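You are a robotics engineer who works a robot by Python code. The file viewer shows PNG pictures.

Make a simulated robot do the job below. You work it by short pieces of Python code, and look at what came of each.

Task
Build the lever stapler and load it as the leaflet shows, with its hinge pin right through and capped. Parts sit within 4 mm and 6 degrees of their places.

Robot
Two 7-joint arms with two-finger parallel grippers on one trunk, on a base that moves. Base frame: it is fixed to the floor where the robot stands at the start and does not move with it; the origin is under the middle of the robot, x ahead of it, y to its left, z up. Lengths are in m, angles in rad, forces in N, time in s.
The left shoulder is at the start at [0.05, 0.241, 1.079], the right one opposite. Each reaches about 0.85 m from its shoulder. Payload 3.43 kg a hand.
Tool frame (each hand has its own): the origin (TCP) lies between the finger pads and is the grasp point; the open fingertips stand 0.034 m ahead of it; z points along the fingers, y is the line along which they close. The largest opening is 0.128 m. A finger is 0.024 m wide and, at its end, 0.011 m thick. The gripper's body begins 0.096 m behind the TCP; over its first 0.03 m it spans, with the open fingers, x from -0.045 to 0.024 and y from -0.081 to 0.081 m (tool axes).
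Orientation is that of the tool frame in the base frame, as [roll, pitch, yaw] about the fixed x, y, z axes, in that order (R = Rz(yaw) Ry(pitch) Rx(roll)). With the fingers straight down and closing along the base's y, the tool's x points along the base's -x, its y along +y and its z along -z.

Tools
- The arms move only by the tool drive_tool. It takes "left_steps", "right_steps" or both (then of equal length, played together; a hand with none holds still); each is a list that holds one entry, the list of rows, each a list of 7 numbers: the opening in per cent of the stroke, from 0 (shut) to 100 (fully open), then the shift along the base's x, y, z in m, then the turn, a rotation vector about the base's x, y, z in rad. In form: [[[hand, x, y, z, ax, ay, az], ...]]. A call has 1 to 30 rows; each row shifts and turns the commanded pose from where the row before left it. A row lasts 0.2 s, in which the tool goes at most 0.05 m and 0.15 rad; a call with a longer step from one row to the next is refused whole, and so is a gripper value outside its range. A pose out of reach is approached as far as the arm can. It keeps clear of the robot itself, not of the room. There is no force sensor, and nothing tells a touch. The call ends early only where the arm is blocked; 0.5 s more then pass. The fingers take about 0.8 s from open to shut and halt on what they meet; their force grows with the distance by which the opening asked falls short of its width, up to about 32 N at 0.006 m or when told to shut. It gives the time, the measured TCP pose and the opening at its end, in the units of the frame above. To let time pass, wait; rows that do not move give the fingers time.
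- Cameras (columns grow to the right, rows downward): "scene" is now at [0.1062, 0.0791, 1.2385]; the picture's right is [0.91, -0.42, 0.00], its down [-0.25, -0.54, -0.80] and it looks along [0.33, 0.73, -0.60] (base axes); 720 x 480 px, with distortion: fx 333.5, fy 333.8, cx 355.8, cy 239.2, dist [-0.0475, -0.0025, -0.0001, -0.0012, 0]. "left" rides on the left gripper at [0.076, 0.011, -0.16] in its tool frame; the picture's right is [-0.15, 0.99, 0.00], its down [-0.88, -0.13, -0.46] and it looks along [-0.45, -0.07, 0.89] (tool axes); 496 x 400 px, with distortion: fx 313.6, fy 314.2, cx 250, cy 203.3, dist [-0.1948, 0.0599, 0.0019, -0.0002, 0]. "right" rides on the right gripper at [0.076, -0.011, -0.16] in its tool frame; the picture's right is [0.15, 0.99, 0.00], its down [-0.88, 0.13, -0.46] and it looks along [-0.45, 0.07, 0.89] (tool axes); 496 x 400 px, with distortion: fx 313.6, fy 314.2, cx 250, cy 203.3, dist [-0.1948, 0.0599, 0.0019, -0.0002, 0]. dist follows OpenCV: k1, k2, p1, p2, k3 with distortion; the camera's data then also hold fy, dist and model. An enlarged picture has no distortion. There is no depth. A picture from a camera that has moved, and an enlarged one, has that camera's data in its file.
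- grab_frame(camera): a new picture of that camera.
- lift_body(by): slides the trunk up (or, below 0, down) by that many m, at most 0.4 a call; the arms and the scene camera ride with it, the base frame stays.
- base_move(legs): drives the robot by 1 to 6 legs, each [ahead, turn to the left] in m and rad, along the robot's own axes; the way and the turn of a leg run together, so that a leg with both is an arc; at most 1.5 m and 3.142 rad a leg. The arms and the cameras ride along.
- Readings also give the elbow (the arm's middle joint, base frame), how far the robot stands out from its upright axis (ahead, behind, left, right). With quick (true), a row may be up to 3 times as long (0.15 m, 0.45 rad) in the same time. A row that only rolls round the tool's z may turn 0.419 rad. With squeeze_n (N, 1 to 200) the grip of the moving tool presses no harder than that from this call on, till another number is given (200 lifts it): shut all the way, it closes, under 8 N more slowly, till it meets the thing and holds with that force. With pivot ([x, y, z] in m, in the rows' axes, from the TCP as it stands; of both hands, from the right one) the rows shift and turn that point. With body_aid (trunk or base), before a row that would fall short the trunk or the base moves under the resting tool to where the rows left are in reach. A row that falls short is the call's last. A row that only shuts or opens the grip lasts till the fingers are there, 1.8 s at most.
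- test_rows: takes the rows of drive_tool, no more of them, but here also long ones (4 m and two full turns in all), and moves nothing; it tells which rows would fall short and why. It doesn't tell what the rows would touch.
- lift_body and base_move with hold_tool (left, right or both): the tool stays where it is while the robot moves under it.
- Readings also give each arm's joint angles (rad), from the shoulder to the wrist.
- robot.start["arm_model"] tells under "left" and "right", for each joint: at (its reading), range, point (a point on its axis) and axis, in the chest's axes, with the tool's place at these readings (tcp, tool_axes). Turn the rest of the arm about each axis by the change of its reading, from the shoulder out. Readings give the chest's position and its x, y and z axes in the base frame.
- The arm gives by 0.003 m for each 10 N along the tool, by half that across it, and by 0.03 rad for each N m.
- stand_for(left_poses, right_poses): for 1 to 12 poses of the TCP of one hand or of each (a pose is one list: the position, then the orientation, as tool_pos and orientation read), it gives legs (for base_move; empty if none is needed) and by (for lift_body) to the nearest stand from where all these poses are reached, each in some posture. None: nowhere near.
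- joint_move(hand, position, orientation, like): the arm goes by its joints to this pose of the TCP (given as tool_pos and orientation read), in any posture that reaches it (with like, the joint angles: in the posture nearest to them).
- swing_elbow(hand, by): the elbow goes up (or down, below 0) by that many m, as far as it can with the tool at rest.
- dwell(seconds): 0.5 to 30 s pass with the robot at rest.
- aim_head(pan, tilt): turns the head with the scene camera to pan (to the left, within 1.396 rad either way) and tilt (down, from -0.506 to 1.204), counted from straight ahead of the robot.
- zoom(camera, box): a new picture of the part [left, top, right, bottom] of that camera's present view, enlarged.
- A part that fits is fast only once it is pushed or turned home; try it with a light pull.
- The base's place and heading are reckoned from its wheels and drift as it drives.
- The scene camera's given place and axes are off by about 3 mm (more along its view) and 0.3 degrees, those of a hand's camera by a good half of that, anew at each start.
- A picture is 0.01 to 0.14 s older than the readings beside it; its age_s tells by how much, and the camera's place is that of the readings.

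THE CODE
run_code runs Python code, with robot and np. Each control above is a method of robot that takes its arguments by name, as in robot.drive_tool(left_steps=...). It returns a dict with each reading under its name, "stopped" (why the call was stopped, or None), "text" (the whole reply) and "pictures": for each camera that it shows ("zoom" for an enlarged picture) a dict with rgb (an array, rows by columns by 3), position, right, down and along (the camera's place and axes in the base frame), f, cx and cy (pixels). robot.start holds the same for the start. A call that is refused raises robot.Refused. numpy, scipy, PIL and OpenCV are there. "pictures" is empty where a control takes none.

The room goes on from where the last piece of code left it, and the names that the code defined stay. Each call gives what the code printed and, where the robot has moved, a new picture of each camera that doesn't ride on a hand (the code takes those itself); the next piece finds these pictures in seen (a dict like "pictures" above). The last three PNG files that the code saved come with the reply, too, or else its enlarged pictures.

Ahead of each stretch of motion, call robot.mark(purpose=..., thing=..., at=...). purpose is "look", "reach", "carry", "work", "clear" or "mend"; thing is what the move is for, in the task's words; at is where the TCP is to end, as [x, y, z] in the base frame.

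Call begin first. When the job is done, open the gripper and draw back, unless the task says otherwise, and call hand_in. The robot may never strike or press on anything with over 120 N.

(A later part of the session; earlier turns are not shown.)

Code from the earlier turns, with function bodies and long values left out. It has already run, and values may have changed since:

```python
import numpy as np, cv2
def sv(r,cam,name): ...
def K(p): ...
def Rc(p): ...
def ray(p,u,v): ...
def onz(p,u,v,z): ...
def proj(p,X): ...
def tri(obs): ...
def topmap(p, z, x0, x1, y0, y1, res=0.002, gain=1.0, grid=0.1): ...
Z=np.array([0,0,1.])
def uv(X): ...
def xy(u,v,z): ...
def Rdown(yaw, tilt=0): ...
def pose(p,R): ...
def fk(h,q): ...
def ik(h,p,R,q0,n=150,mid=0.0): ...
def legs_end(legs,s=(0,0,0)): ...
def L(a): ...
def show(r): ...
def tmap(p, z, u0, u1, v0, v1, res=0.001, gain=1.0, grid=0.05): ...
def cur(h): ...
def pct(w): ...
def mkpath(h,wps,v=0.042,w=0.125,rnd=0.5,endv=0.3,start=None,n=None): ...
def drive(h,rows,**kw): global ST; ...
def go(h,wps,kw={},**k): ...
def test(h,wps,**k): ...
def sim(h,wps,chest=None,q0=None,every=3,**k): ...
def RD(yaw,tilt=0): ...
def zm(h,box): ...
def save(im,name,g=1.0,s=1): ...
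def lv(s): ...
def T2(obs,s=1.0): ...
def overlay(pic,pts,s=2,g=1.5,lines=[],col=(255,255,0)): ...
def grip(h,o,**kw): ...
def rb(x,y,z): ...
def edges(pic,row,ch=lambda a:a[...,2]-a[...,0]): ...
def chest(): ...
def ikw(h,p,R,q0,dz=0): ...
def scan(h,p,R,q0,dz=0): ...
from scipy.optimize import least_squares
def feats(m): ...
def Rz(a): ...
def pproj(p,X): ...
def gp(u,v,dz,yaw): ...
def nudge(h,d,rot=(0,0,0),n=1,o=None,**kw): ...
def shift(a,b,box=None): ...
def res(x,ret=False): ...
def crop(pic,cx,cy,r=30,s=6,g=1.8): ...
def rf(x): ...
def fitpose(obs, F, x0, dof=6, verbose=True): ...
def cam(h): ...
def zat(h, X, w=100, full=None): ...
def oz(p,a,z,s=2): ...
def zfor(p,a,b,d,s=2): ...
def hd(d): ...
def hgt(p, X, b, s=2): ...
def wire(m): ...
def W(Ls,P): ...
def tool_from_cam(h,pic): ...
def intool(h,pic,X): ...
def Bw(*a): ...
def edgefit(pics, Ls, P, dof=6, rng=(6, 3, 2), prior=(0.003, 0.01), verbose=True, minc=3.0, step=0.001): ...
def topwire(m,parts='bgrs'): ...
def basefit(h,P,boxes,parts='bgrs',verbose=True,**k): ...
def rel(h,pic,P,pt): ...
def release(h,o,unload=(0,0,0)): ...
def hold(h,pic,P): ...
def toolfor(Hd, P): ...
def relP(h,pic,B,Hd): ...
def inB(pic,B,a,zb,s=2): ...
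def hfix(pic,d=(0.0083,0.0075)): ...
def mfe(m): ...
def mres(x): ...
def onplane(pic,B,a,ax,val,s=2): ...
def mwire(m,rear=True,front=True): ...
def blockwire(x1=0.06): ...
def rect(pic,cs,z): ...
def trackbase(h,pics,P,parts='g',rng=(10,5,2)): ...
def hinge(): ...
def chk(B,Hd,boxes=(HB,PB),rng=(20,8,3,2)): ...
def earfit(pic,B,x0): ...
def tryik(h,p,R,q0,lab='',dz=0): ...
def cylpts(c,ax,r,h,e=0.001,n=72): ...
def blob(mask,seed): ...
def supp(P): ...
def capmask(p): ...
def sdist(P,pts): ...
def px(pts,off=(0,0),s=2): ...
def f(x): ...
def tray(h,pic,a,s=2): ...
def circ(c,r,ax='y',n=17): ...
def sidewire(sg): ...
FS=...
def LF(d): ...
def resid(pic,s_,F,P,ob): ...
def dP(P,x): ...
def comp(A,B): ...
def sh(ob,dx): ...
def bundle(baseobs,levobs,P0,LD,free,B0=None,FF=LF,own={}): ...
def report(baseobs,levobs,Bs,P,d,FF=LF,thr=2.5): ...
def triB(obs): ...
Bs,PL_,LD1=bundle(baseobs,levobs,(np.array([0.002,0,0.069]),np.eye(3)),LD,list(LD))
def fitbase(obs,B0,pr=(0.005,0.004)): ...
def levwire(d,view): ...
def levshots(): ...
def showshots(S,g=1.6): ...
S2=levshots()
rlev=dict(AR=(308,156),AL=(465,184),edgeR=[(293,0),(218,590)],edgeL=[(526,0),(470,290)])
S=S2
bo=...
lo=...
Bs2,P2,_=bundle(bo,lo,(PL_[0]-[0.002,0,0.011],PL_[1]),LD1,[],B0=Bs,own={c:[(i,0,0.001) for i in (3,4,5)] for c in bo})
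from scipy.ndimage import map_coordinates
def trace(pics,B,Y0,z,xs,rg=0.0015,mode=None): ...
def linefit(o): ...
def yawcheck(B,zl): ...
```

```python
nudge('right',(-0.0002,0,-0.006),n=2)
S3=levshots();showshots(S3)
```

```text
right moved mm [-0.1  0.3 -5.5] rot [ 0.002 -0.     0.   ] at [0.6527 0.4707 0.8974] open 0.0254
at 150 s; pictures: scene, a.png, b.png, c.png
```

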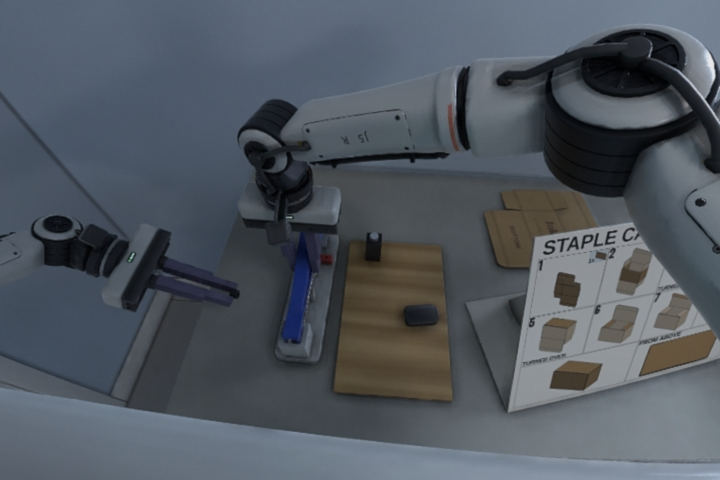

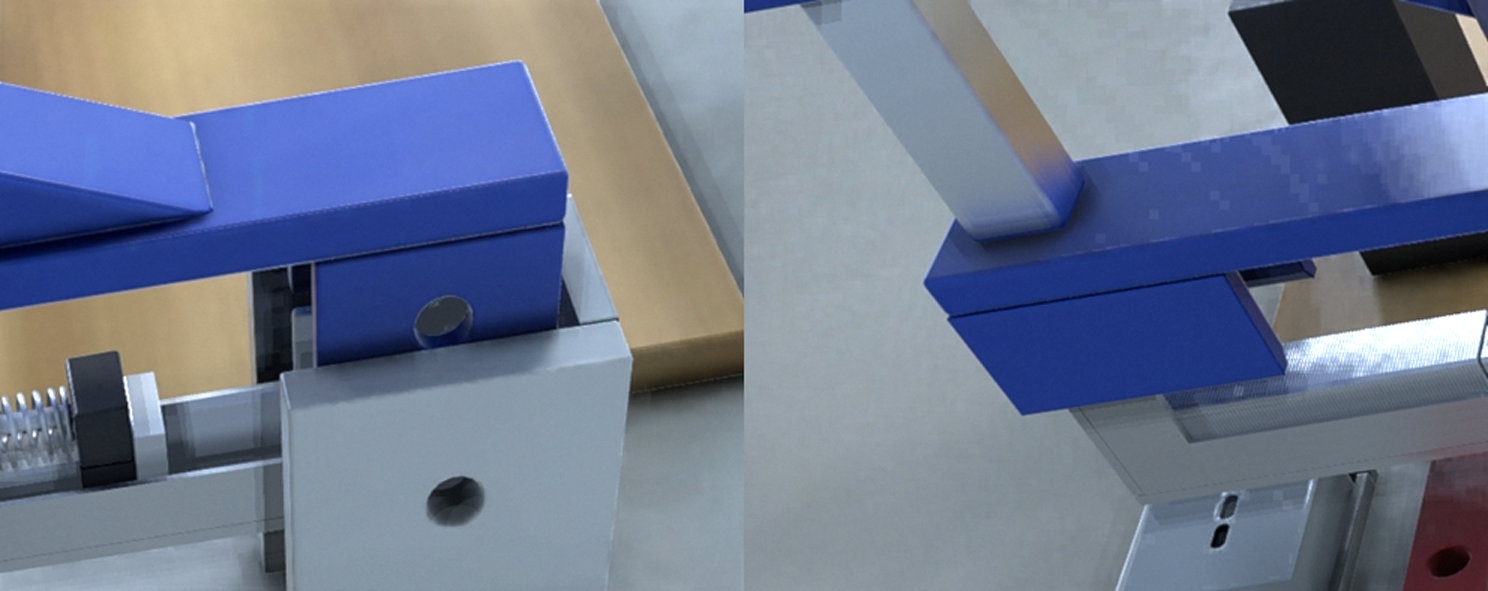

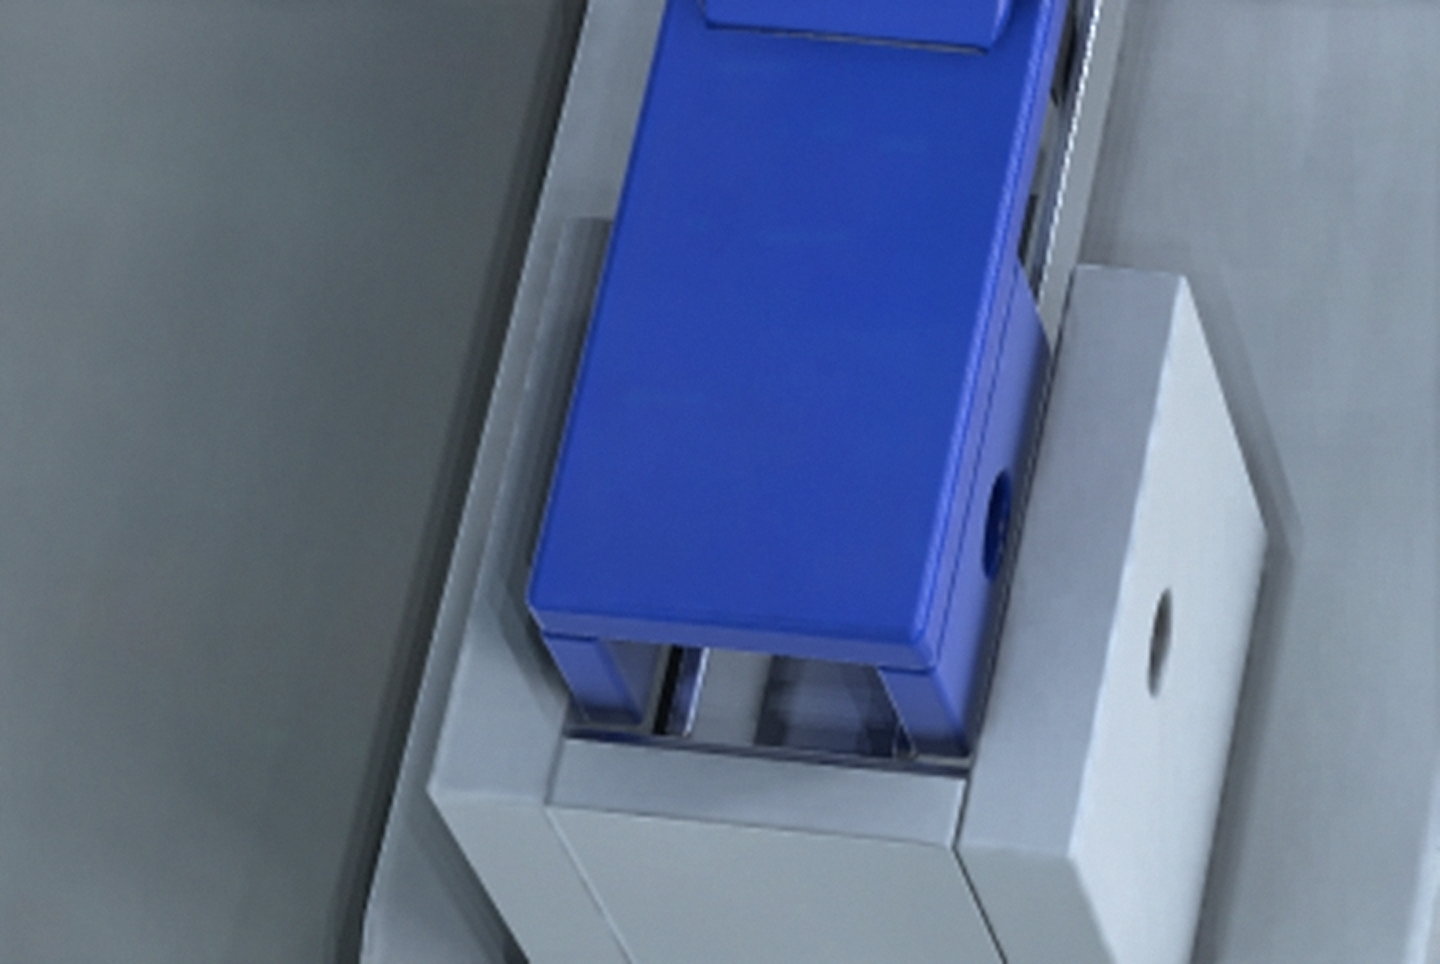

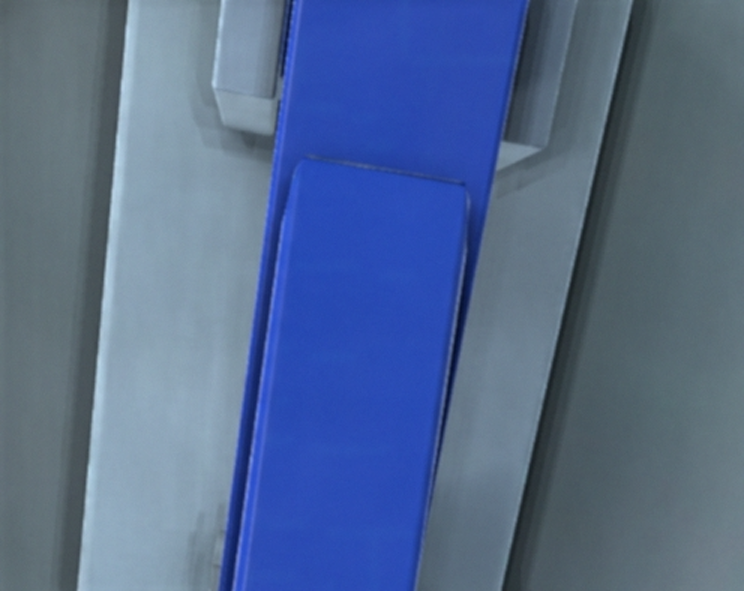

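```python
def bobs(S): return {'left':[(S[0],1.5,bo['left'][0][2]),(S[1],1.5,bo['left'][1][2])],'head':[(S[2],2,bo['head'][0][2])]}
S=S3
lo3={'left':[(S[0],1.5,dict(TRL=(569,173),TRR=(523,61),PRL=(567,221),EFTL=(312,264),HL=(444,322),AL=(212,210))),(S[1],1.5,sh(dict(TFL=(924,282),PFL=(947,319),SFBL=(1023,414),SRBL=(1284,373),SRTL=(1225,276)),744))],
    'head':[(S[2],2,dict(TRL=(527,604),TRR=(918,637),PRL=(543,635),PRR=(936,669),EBL=(589,724),EBLi=(640,726),EBRi=(917,757),EFBR=(1051,351),HR=(998,525)))]}
Bs3,P3,_=bundle(bobs(S),lo3,(P2[0]-[0,0,0.006],P2[1]),LD1,[],B0=Bs2,own={c:[(i,0,0.001) for i in (3,4,5)] for c in bo})
Br=fitbase([(S[3],1.5,dict(TFR=(211,90),IFR=(274,99),BFR=(223,126),TFL=(547,148),plR=[(127,0),(77,590)],plL=[(634,0),(502,590)]))],Bs2['right'],pr=(0.003,0.001))
yawcheck(Br,P3[0][2]+0.0154)
```

```text
left base [0.5362 0.4715 0.796 ] [ 0.0029  0.0045 -0.0093]
head base [0.5352 0.4661 0.7899] [-0.0116  0.0082 -0.0088]
part in base mm [ 0.31  0.19 52.09] rot [ 0.0075  0.0001 -0.0024] sd [0.1  0.1  0.19 5.84 1.5  2.1 ] rms 1.12 max 5.8
base [0.5358 0.4719 0.8014] [-0.0038 -0.     -0.0068] max 1.5
plL [37.78 -4.38] e 0.01 63
plR [-37.54  -3.95] e 0.017 68
levR [-12.66  -1.43] e 0.027 45
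levL [12.7   2.54] e 0.023 28
lever yaw 0.0027  Y at hinge -0.04  Y at nose 0.54
at 150 s; pictures: 533_zoom.png, 534_zoom.png
```

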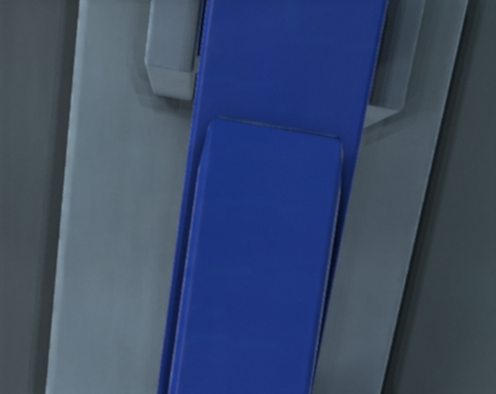

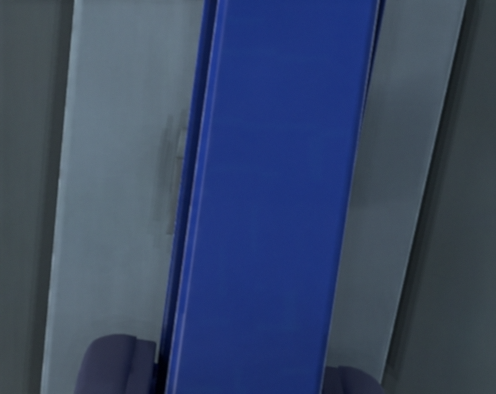

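```python
nudge('right',(0,0,-0.005),n=2)
S4=levshots();showshots(S4)
```

```text
right moved mm [-0.5 -0.6 -5.3] rot [0. 0. 0.] at [0.6522 0.4701 0.8921] open 0.0254
at 151 s; pictures: scene, a.png, b.png, c.png
```

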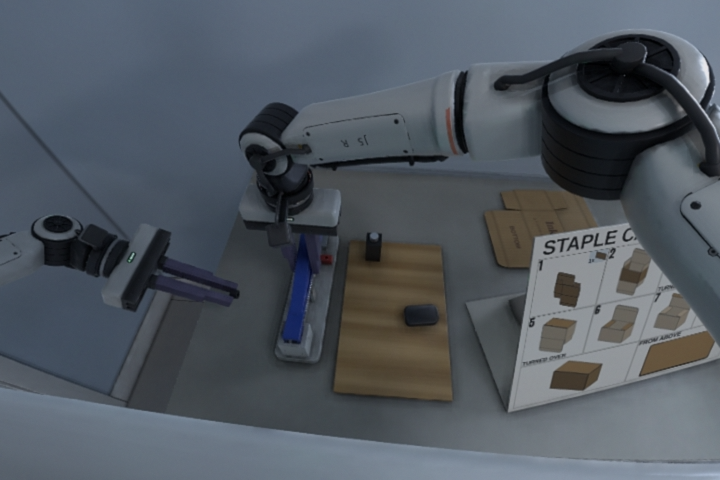

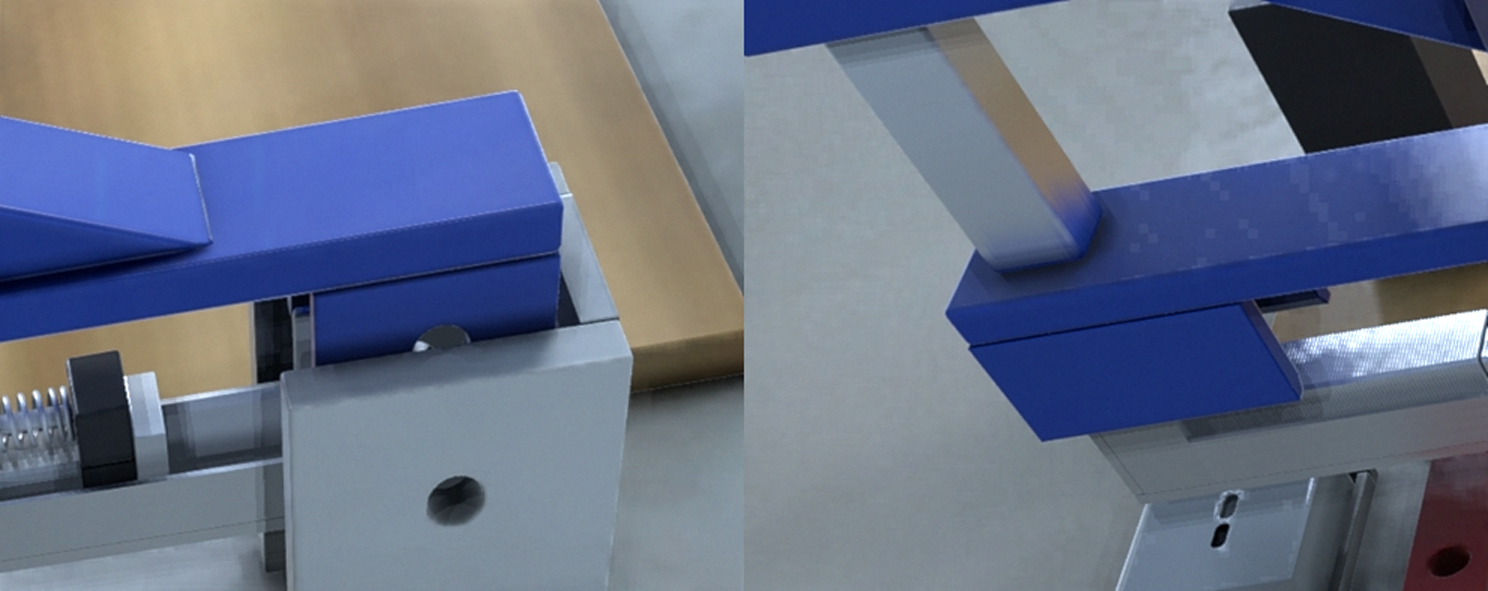

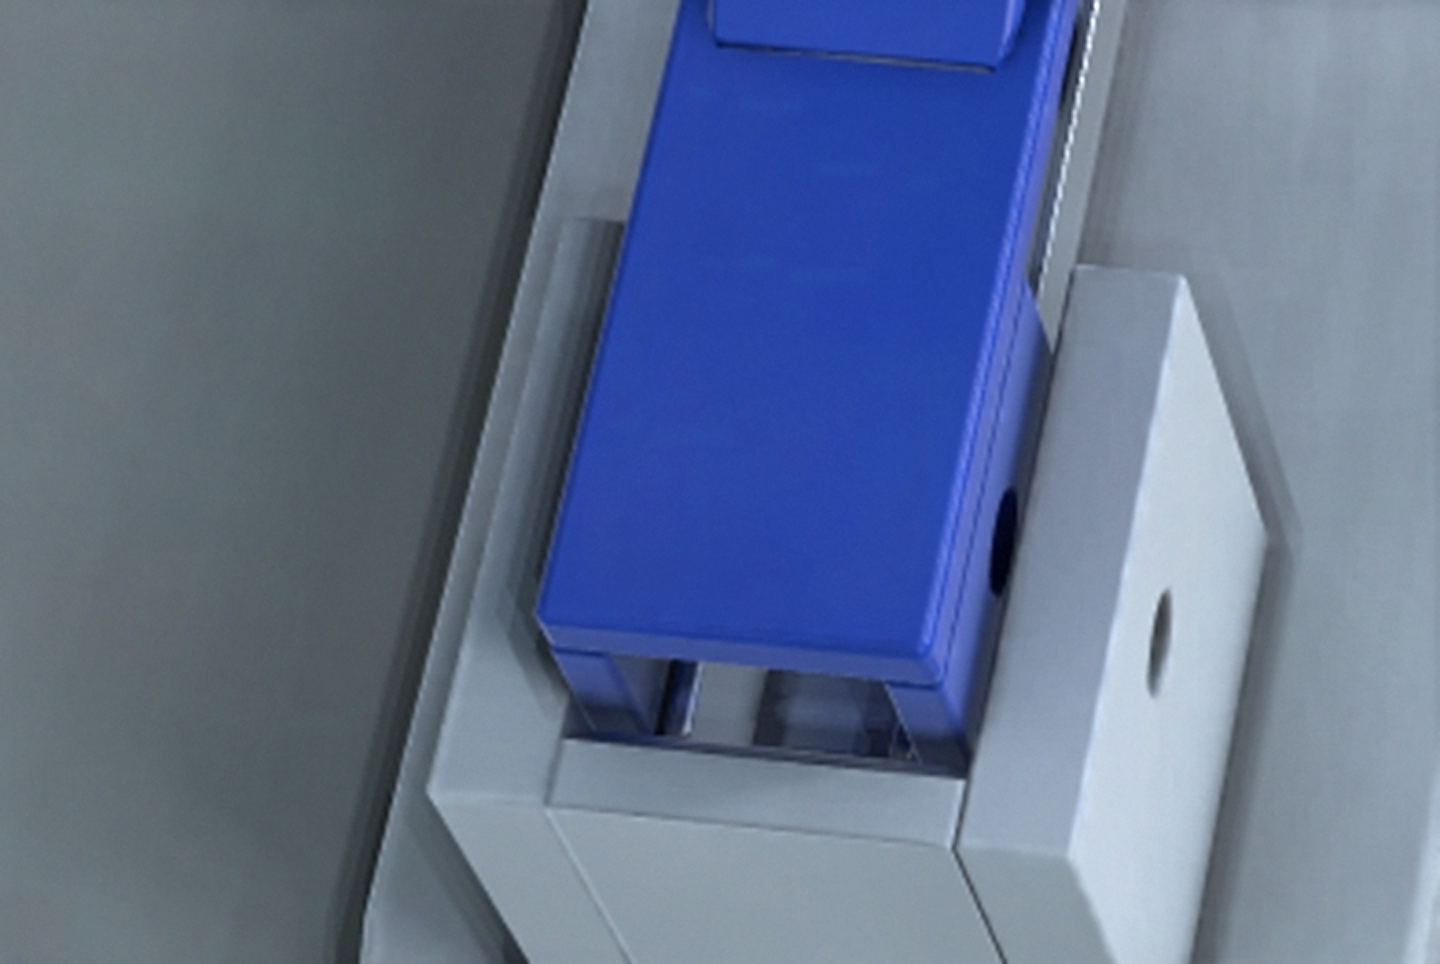

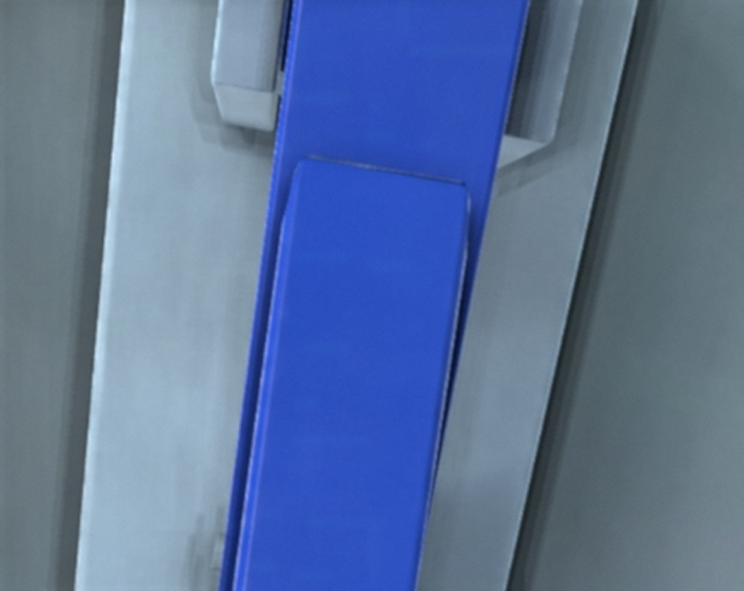

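```python
nudge('right',(-0.0003,0,-0.0105),n=3)
S5=levshots();showshots(S5)
```

```text
right moved mm [  0.2   1.9 -10.9] rot [-0.002 -0.001  0.004] at [0.6525 0.472  0.8812] open 0.0254
at 152 s; pictures: scene, a.png, b.png, c.png
```

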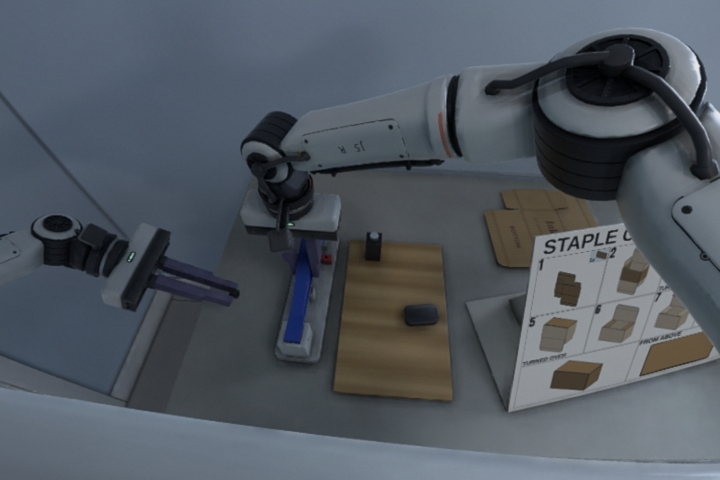

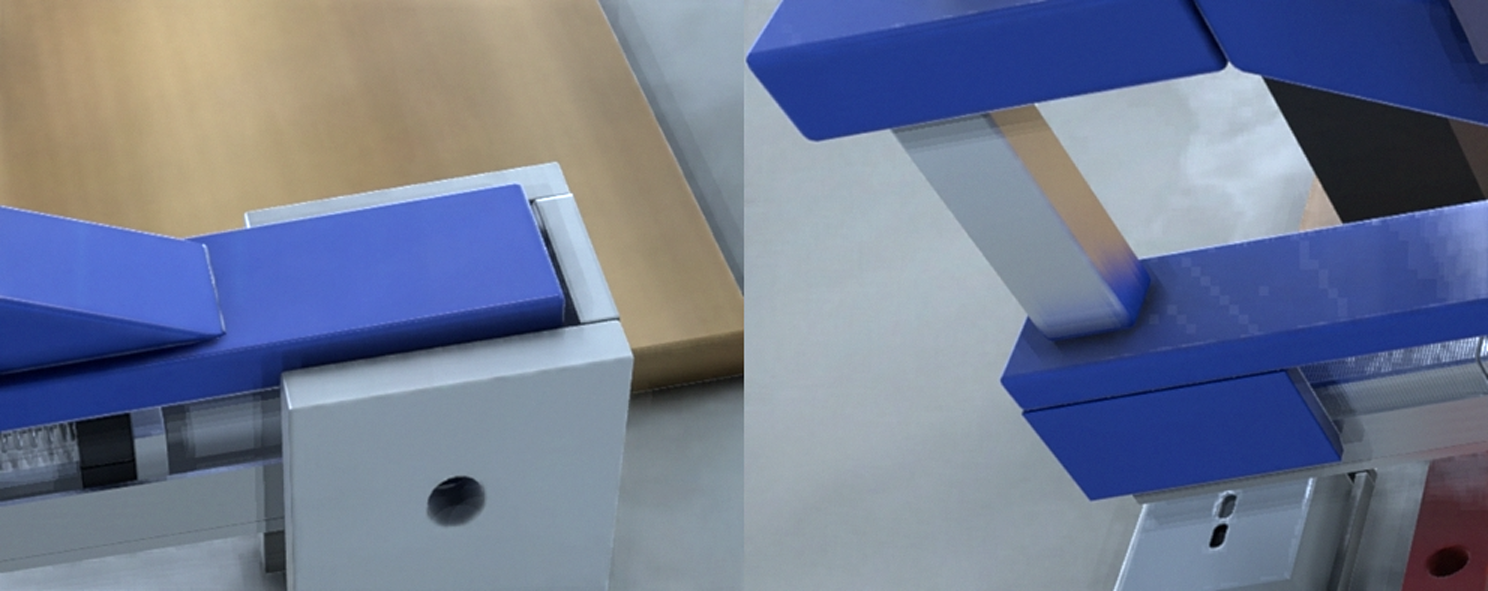

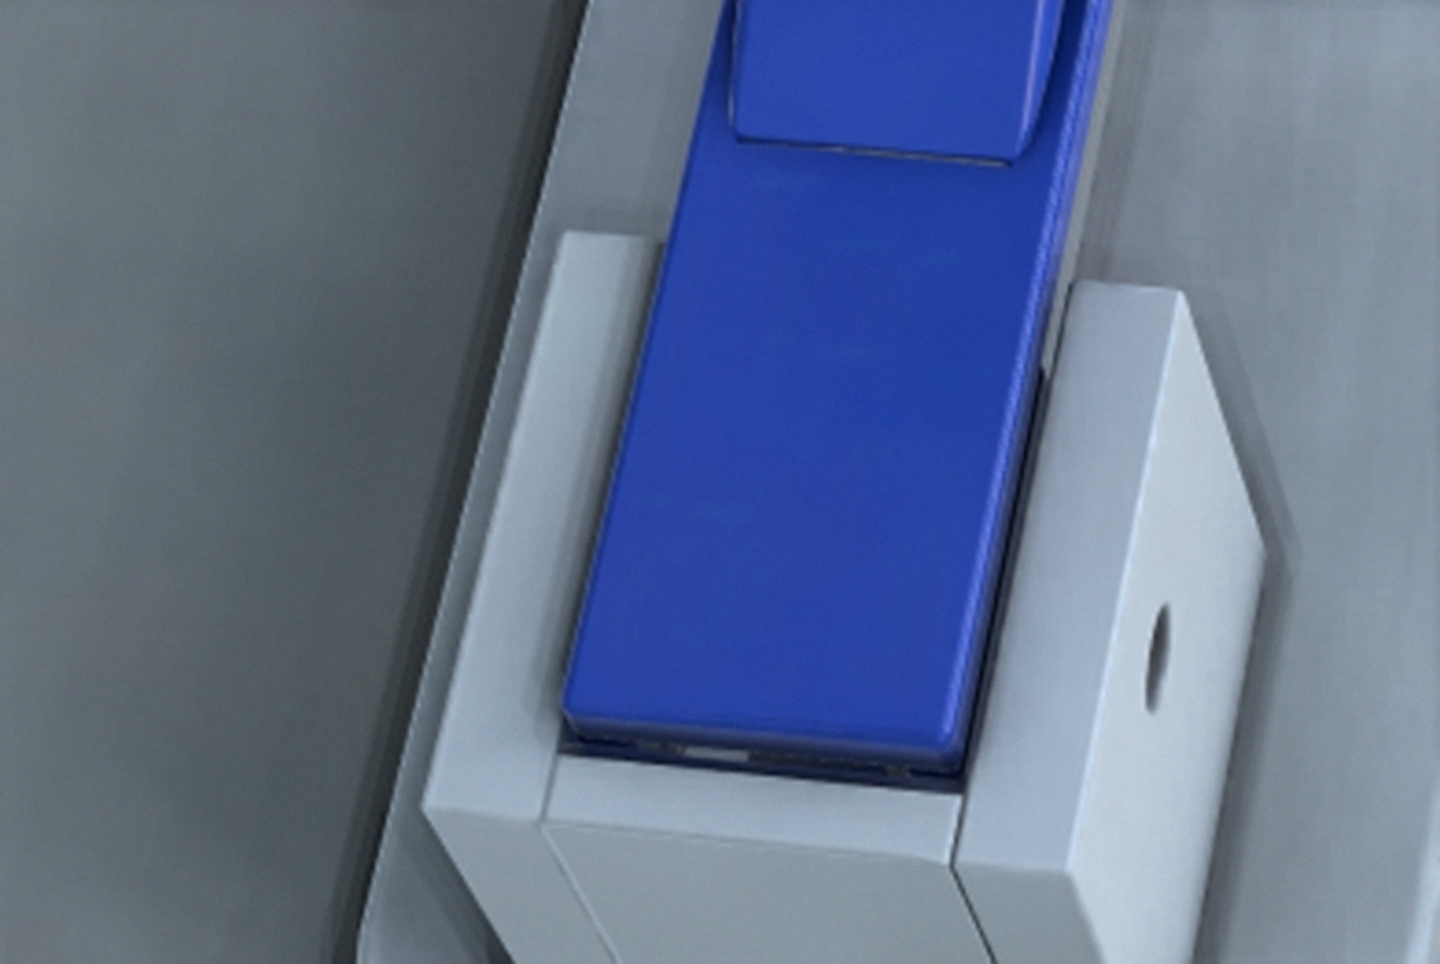

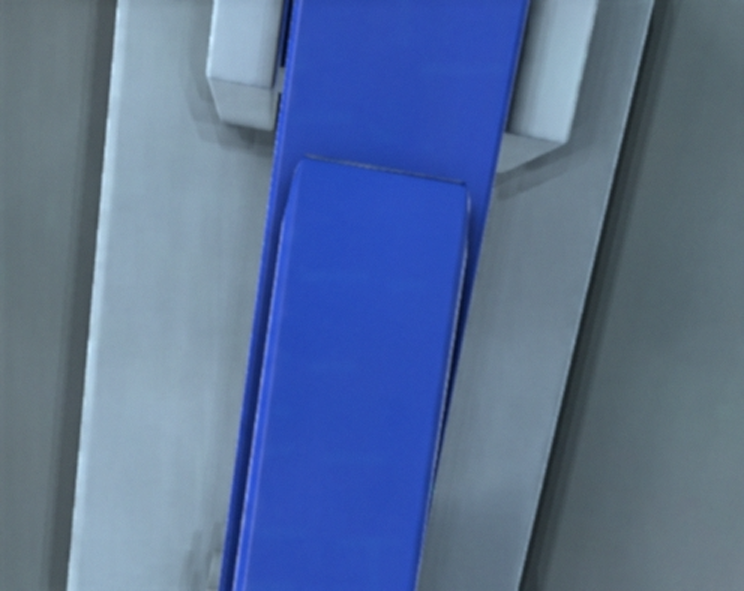

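```python
S=S5
bo5={'left':[(S[0],1.5,dict(TFL=(288,409),TRL=(632,358),HLo=(456,501),TFR=(246,213),IFL=(281,372),TRR=(557,162))),(S[1],1.5,bo['left'][1][2])],
     'head':[(S[2],2,dict(TRL=(421,807),TRR=(1068,873),TFR=(1182,290),IFR=(1072,281),TFL=(563,231),BFR=(1266,548),HRo=(1157,659),IRL=(541,820),IRR=(952,864)))]}
lo5={'left':[(S[0],1.5,dict(TRL=(564,295),TRR=(520,184),AL=(225,333))),(S[1],1.5,sh(dict(TFL=(1000,379),PFL=(1021,412),SFBL=(1091,500),SRBL=(1342,459),SRTL=(1285,371)),744))],
     'head':[(S[2],2,dict(TRL=(561,711),TRR=(947,746),AL=(737,141),AR=(1011,165)))]}
Bs5,P5,_=bundle(bo5,lo5,(P3[0]-[0,0,0.016],P3[1]),LD1,[],B0=Bs3,own={c:[(i,0,0.001) for i in (3,4,5)] for c in bo})
report(bo5,lo5,Bs5,P5,LD1)
Br=fitbase([(S[3],1.5,dict(TFR=(206,77),IFR=(272,86),BFR=(220,123),TFL=(567,142),plR=[(118,0),(66,590)],plL=[(655,0),(519,590)]))],Br,pr=(0.003,0.001))
yawcheck(Br,P5[0][2]+0.0154)
print('front',np.round((P5[1]@[0.21,0,0]+P5[0])*1000,2))
```

```text
left base [0.5361 0.4713 0.796 ] [ 0.003   0.0051 -0.0087]
head base [0.5355 0.4663 0.7896] [-0.0115  0.008  -0.0091]
part in base mm [-0.41  0.5  37.  ] rot [0.0125 0.0048 0.0014] sd [ 0.11  0.22  0.19 10.89  1.77  2.4 ] rms 0.84 max 2.4
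base [0.5347 0.4723 0.8014] [-0.0033 -0.0003 -0.0072] max 1.6
plL [37.76 -2.36] e 0.007 60
plR [-37.77  -1.42] e 0.011 65
levR [-12.56   3.01] e 0.04 45
levL [13.16 -1.87] e 0.253 28
lever yaw 0.0049  Y at hinge 0.23  Y at nose 1.26
front [209.59   0.79  36.  ]
at 152 s; pictures: 551_zoom.png, 552_zoom.png
```

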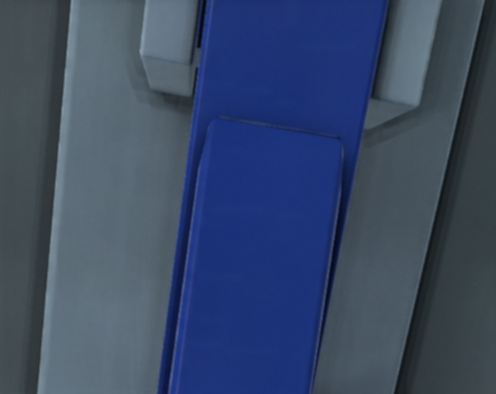

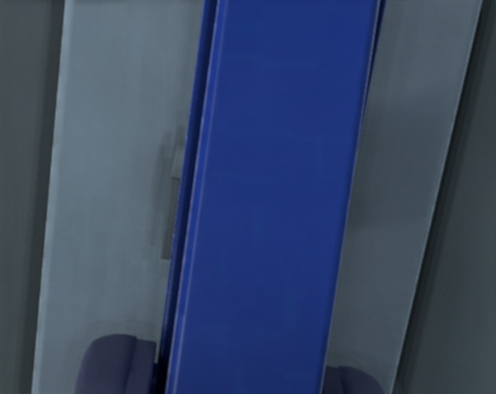

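```python
nudge('right',(0.0004,-0.0002,-0.0031),n=2)
S6=levshots();showshots(S6)
hz_=zat('left',Bw(0,0.0214,0.034),50);save(hz_['rgb'],'c.png',2.2,1.5)
```

```text
right moved mm [-0.8  0.  -2.9] rot [ 0.001  0.002 -0.004] at [0.6517 0.472  0.8783] open 0.0254
at 153 s; pictures: scene, a.png, b.png, c.png
```

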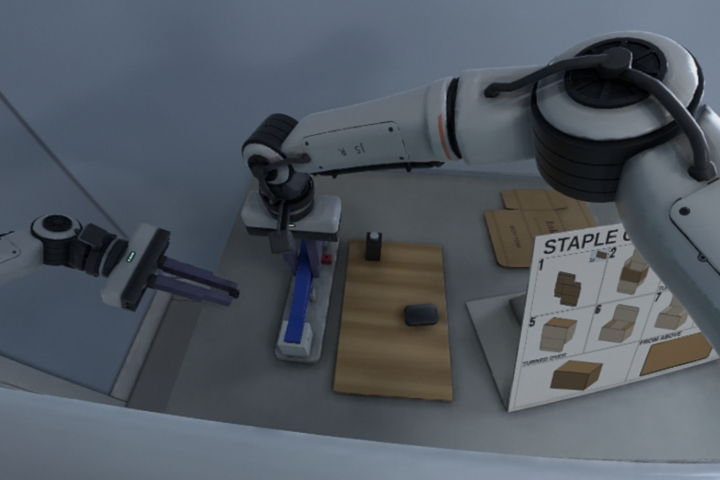

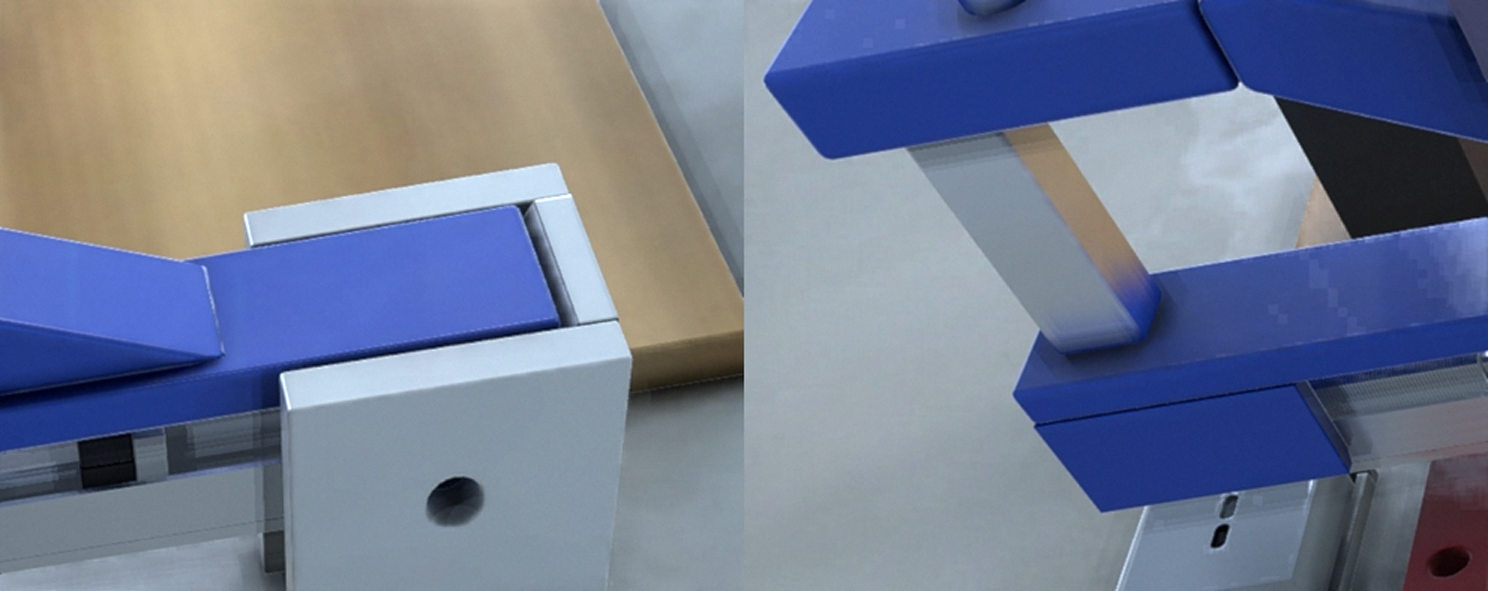

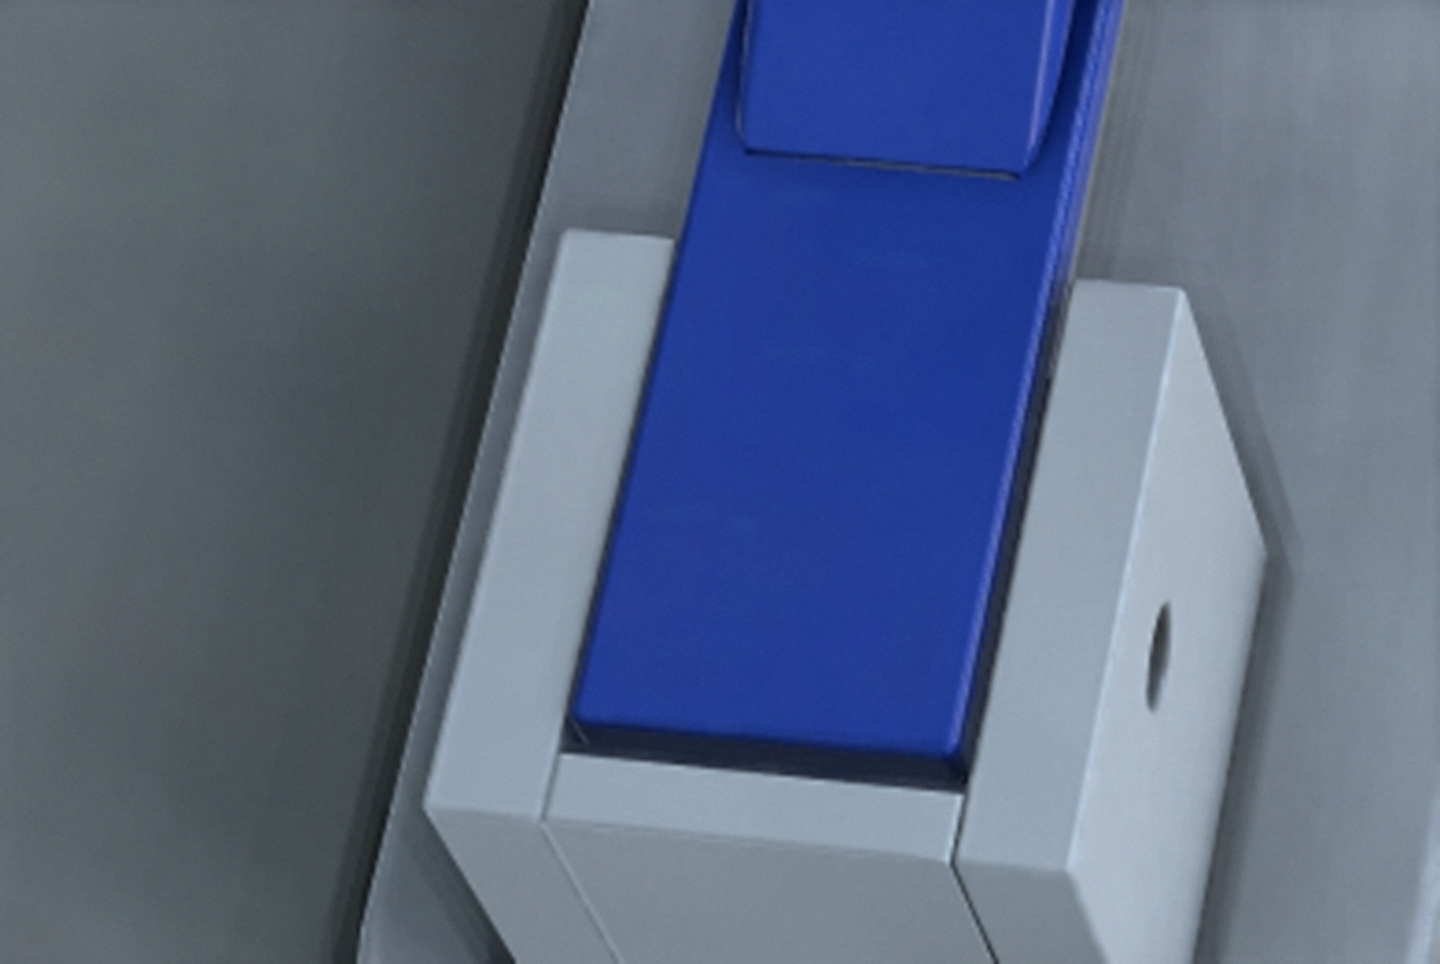

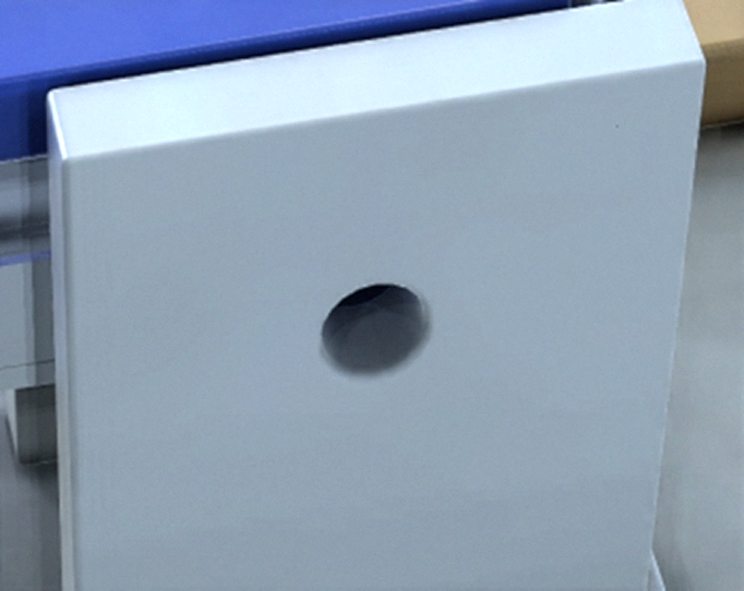

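```python
S=S6
bo6={'left':[(S[0],1.5,dict(TFL=(287,410),TRL=(632,359),HLo=(455,502),TFR=(245,214),IFL=(280,373),TRR=(556,163))),(S[1],1.5,bo['left'][1][2])],
     'head':[(S[2],2,dict(TRL=(422,806),TRR=(1069,872),TFR=(1184,289),IFR=(1075,280),TFL=(565,230),BFR=(1267,547),HRo=(1159,657),IRL=(542,819),IRR=(953,863)))]}
lo6={'left':[(S[0],1.5,dict(TRL=(560,319),TRR=(517,205),AL=(224,356))),(S[1],1.5,sh(dict(TFL=(1012,393),PFL=(1033,425),SFBL=(1101,512),SRBL=(1351,472),SRTL=(1295,385)),744))],
     'head':[(S[2],2,dict(TRL=(573,719),TRR=(958,755),AL=(745,152),AR=(1018,176)))]}
Bs6,P6,_=bundle(bo6,lo6,(P5[0]-[0,0,0.003],np.eye(3)),LD1,[],B0=Bs5,own={c:[(i,0,0.001) for i in (3,4,5)] for c in bo})
print('front',np.round((P6[1]@[0.21,0,0]+P6[0])*1000,2))
f_=cam('left');mid=zat('left',Bw(0.115,0,0.04),160,full=f_);save(mid['rgb'],'a.png',1.7,2.5)
```

```text
left base [0.5361 0.4713 0.796 ] [ 0.0031  0.0049 -0.0087]
head base [0.5355 0.4662 0.7898] [-0.0114  0.0077 -0.0094]
part in base mm [-0.16  0.3  34.27] rot [ 0.0043  0.0046 -0.0005] sd [ 0.11  0.23  0.19 10.25  1.84  2.5 ] rms 0.92 max 4.0
front [209.84   0.2   33.31]
at 153 s; pictures: a.png
```

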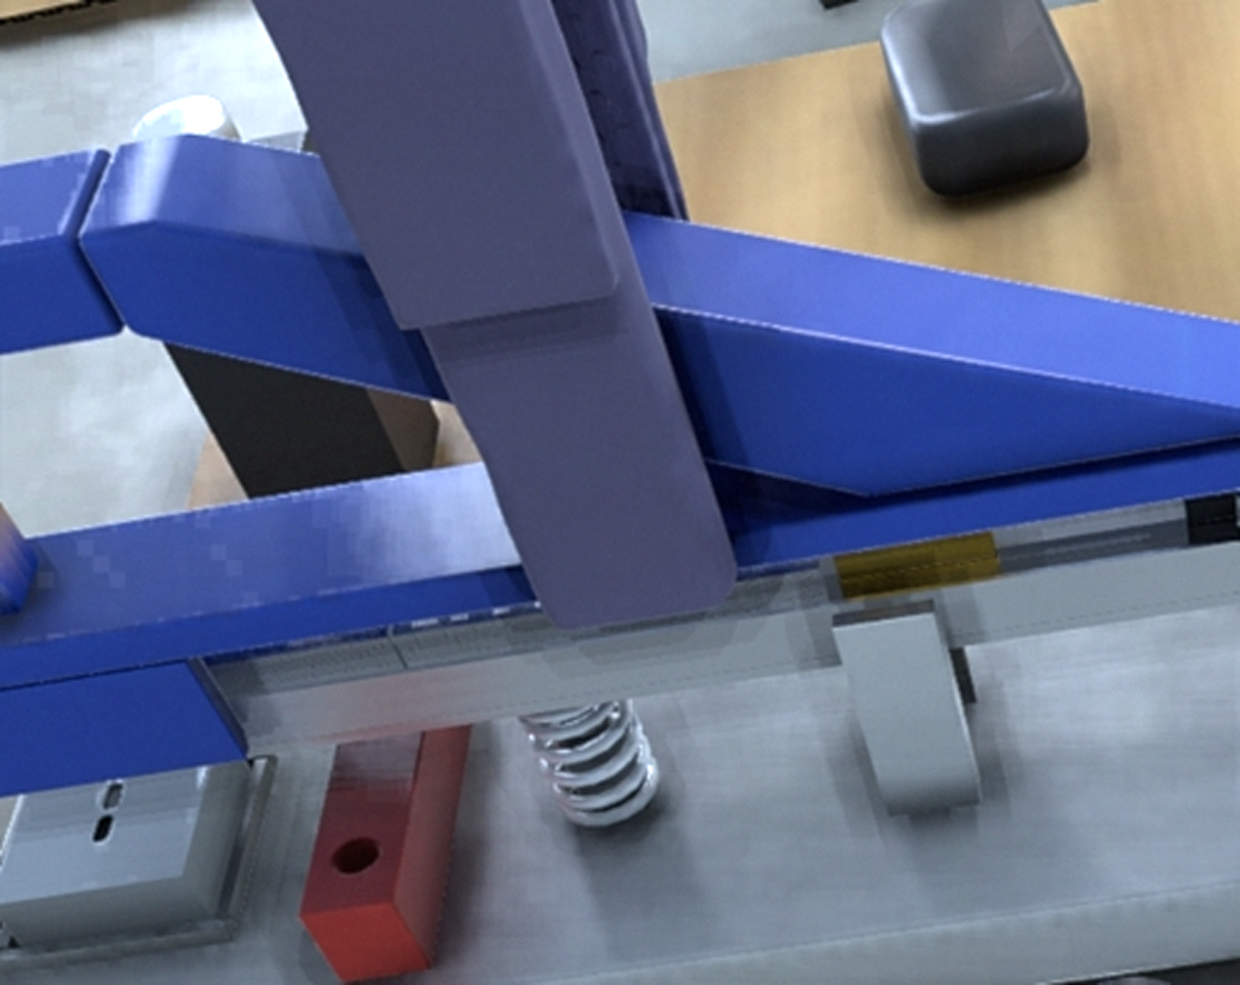

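```python
robot.mark(purpose='clear',thing='blue lever',at=L(cur('right')[0]+Z*0.07))
release('right',30)
S7=levshots();showshots(S7)
f_=cam('left');mid2=zat('left',Bw(0.115,0,0.04),160,full=f_);save(mid2['rgb'],'c.png',1.7,2.5)
```

```text
released 0.0383 [0.6517 0.4721 0.8784]
at 154 s; pictures: scene, a.png, b.png, c.png
```

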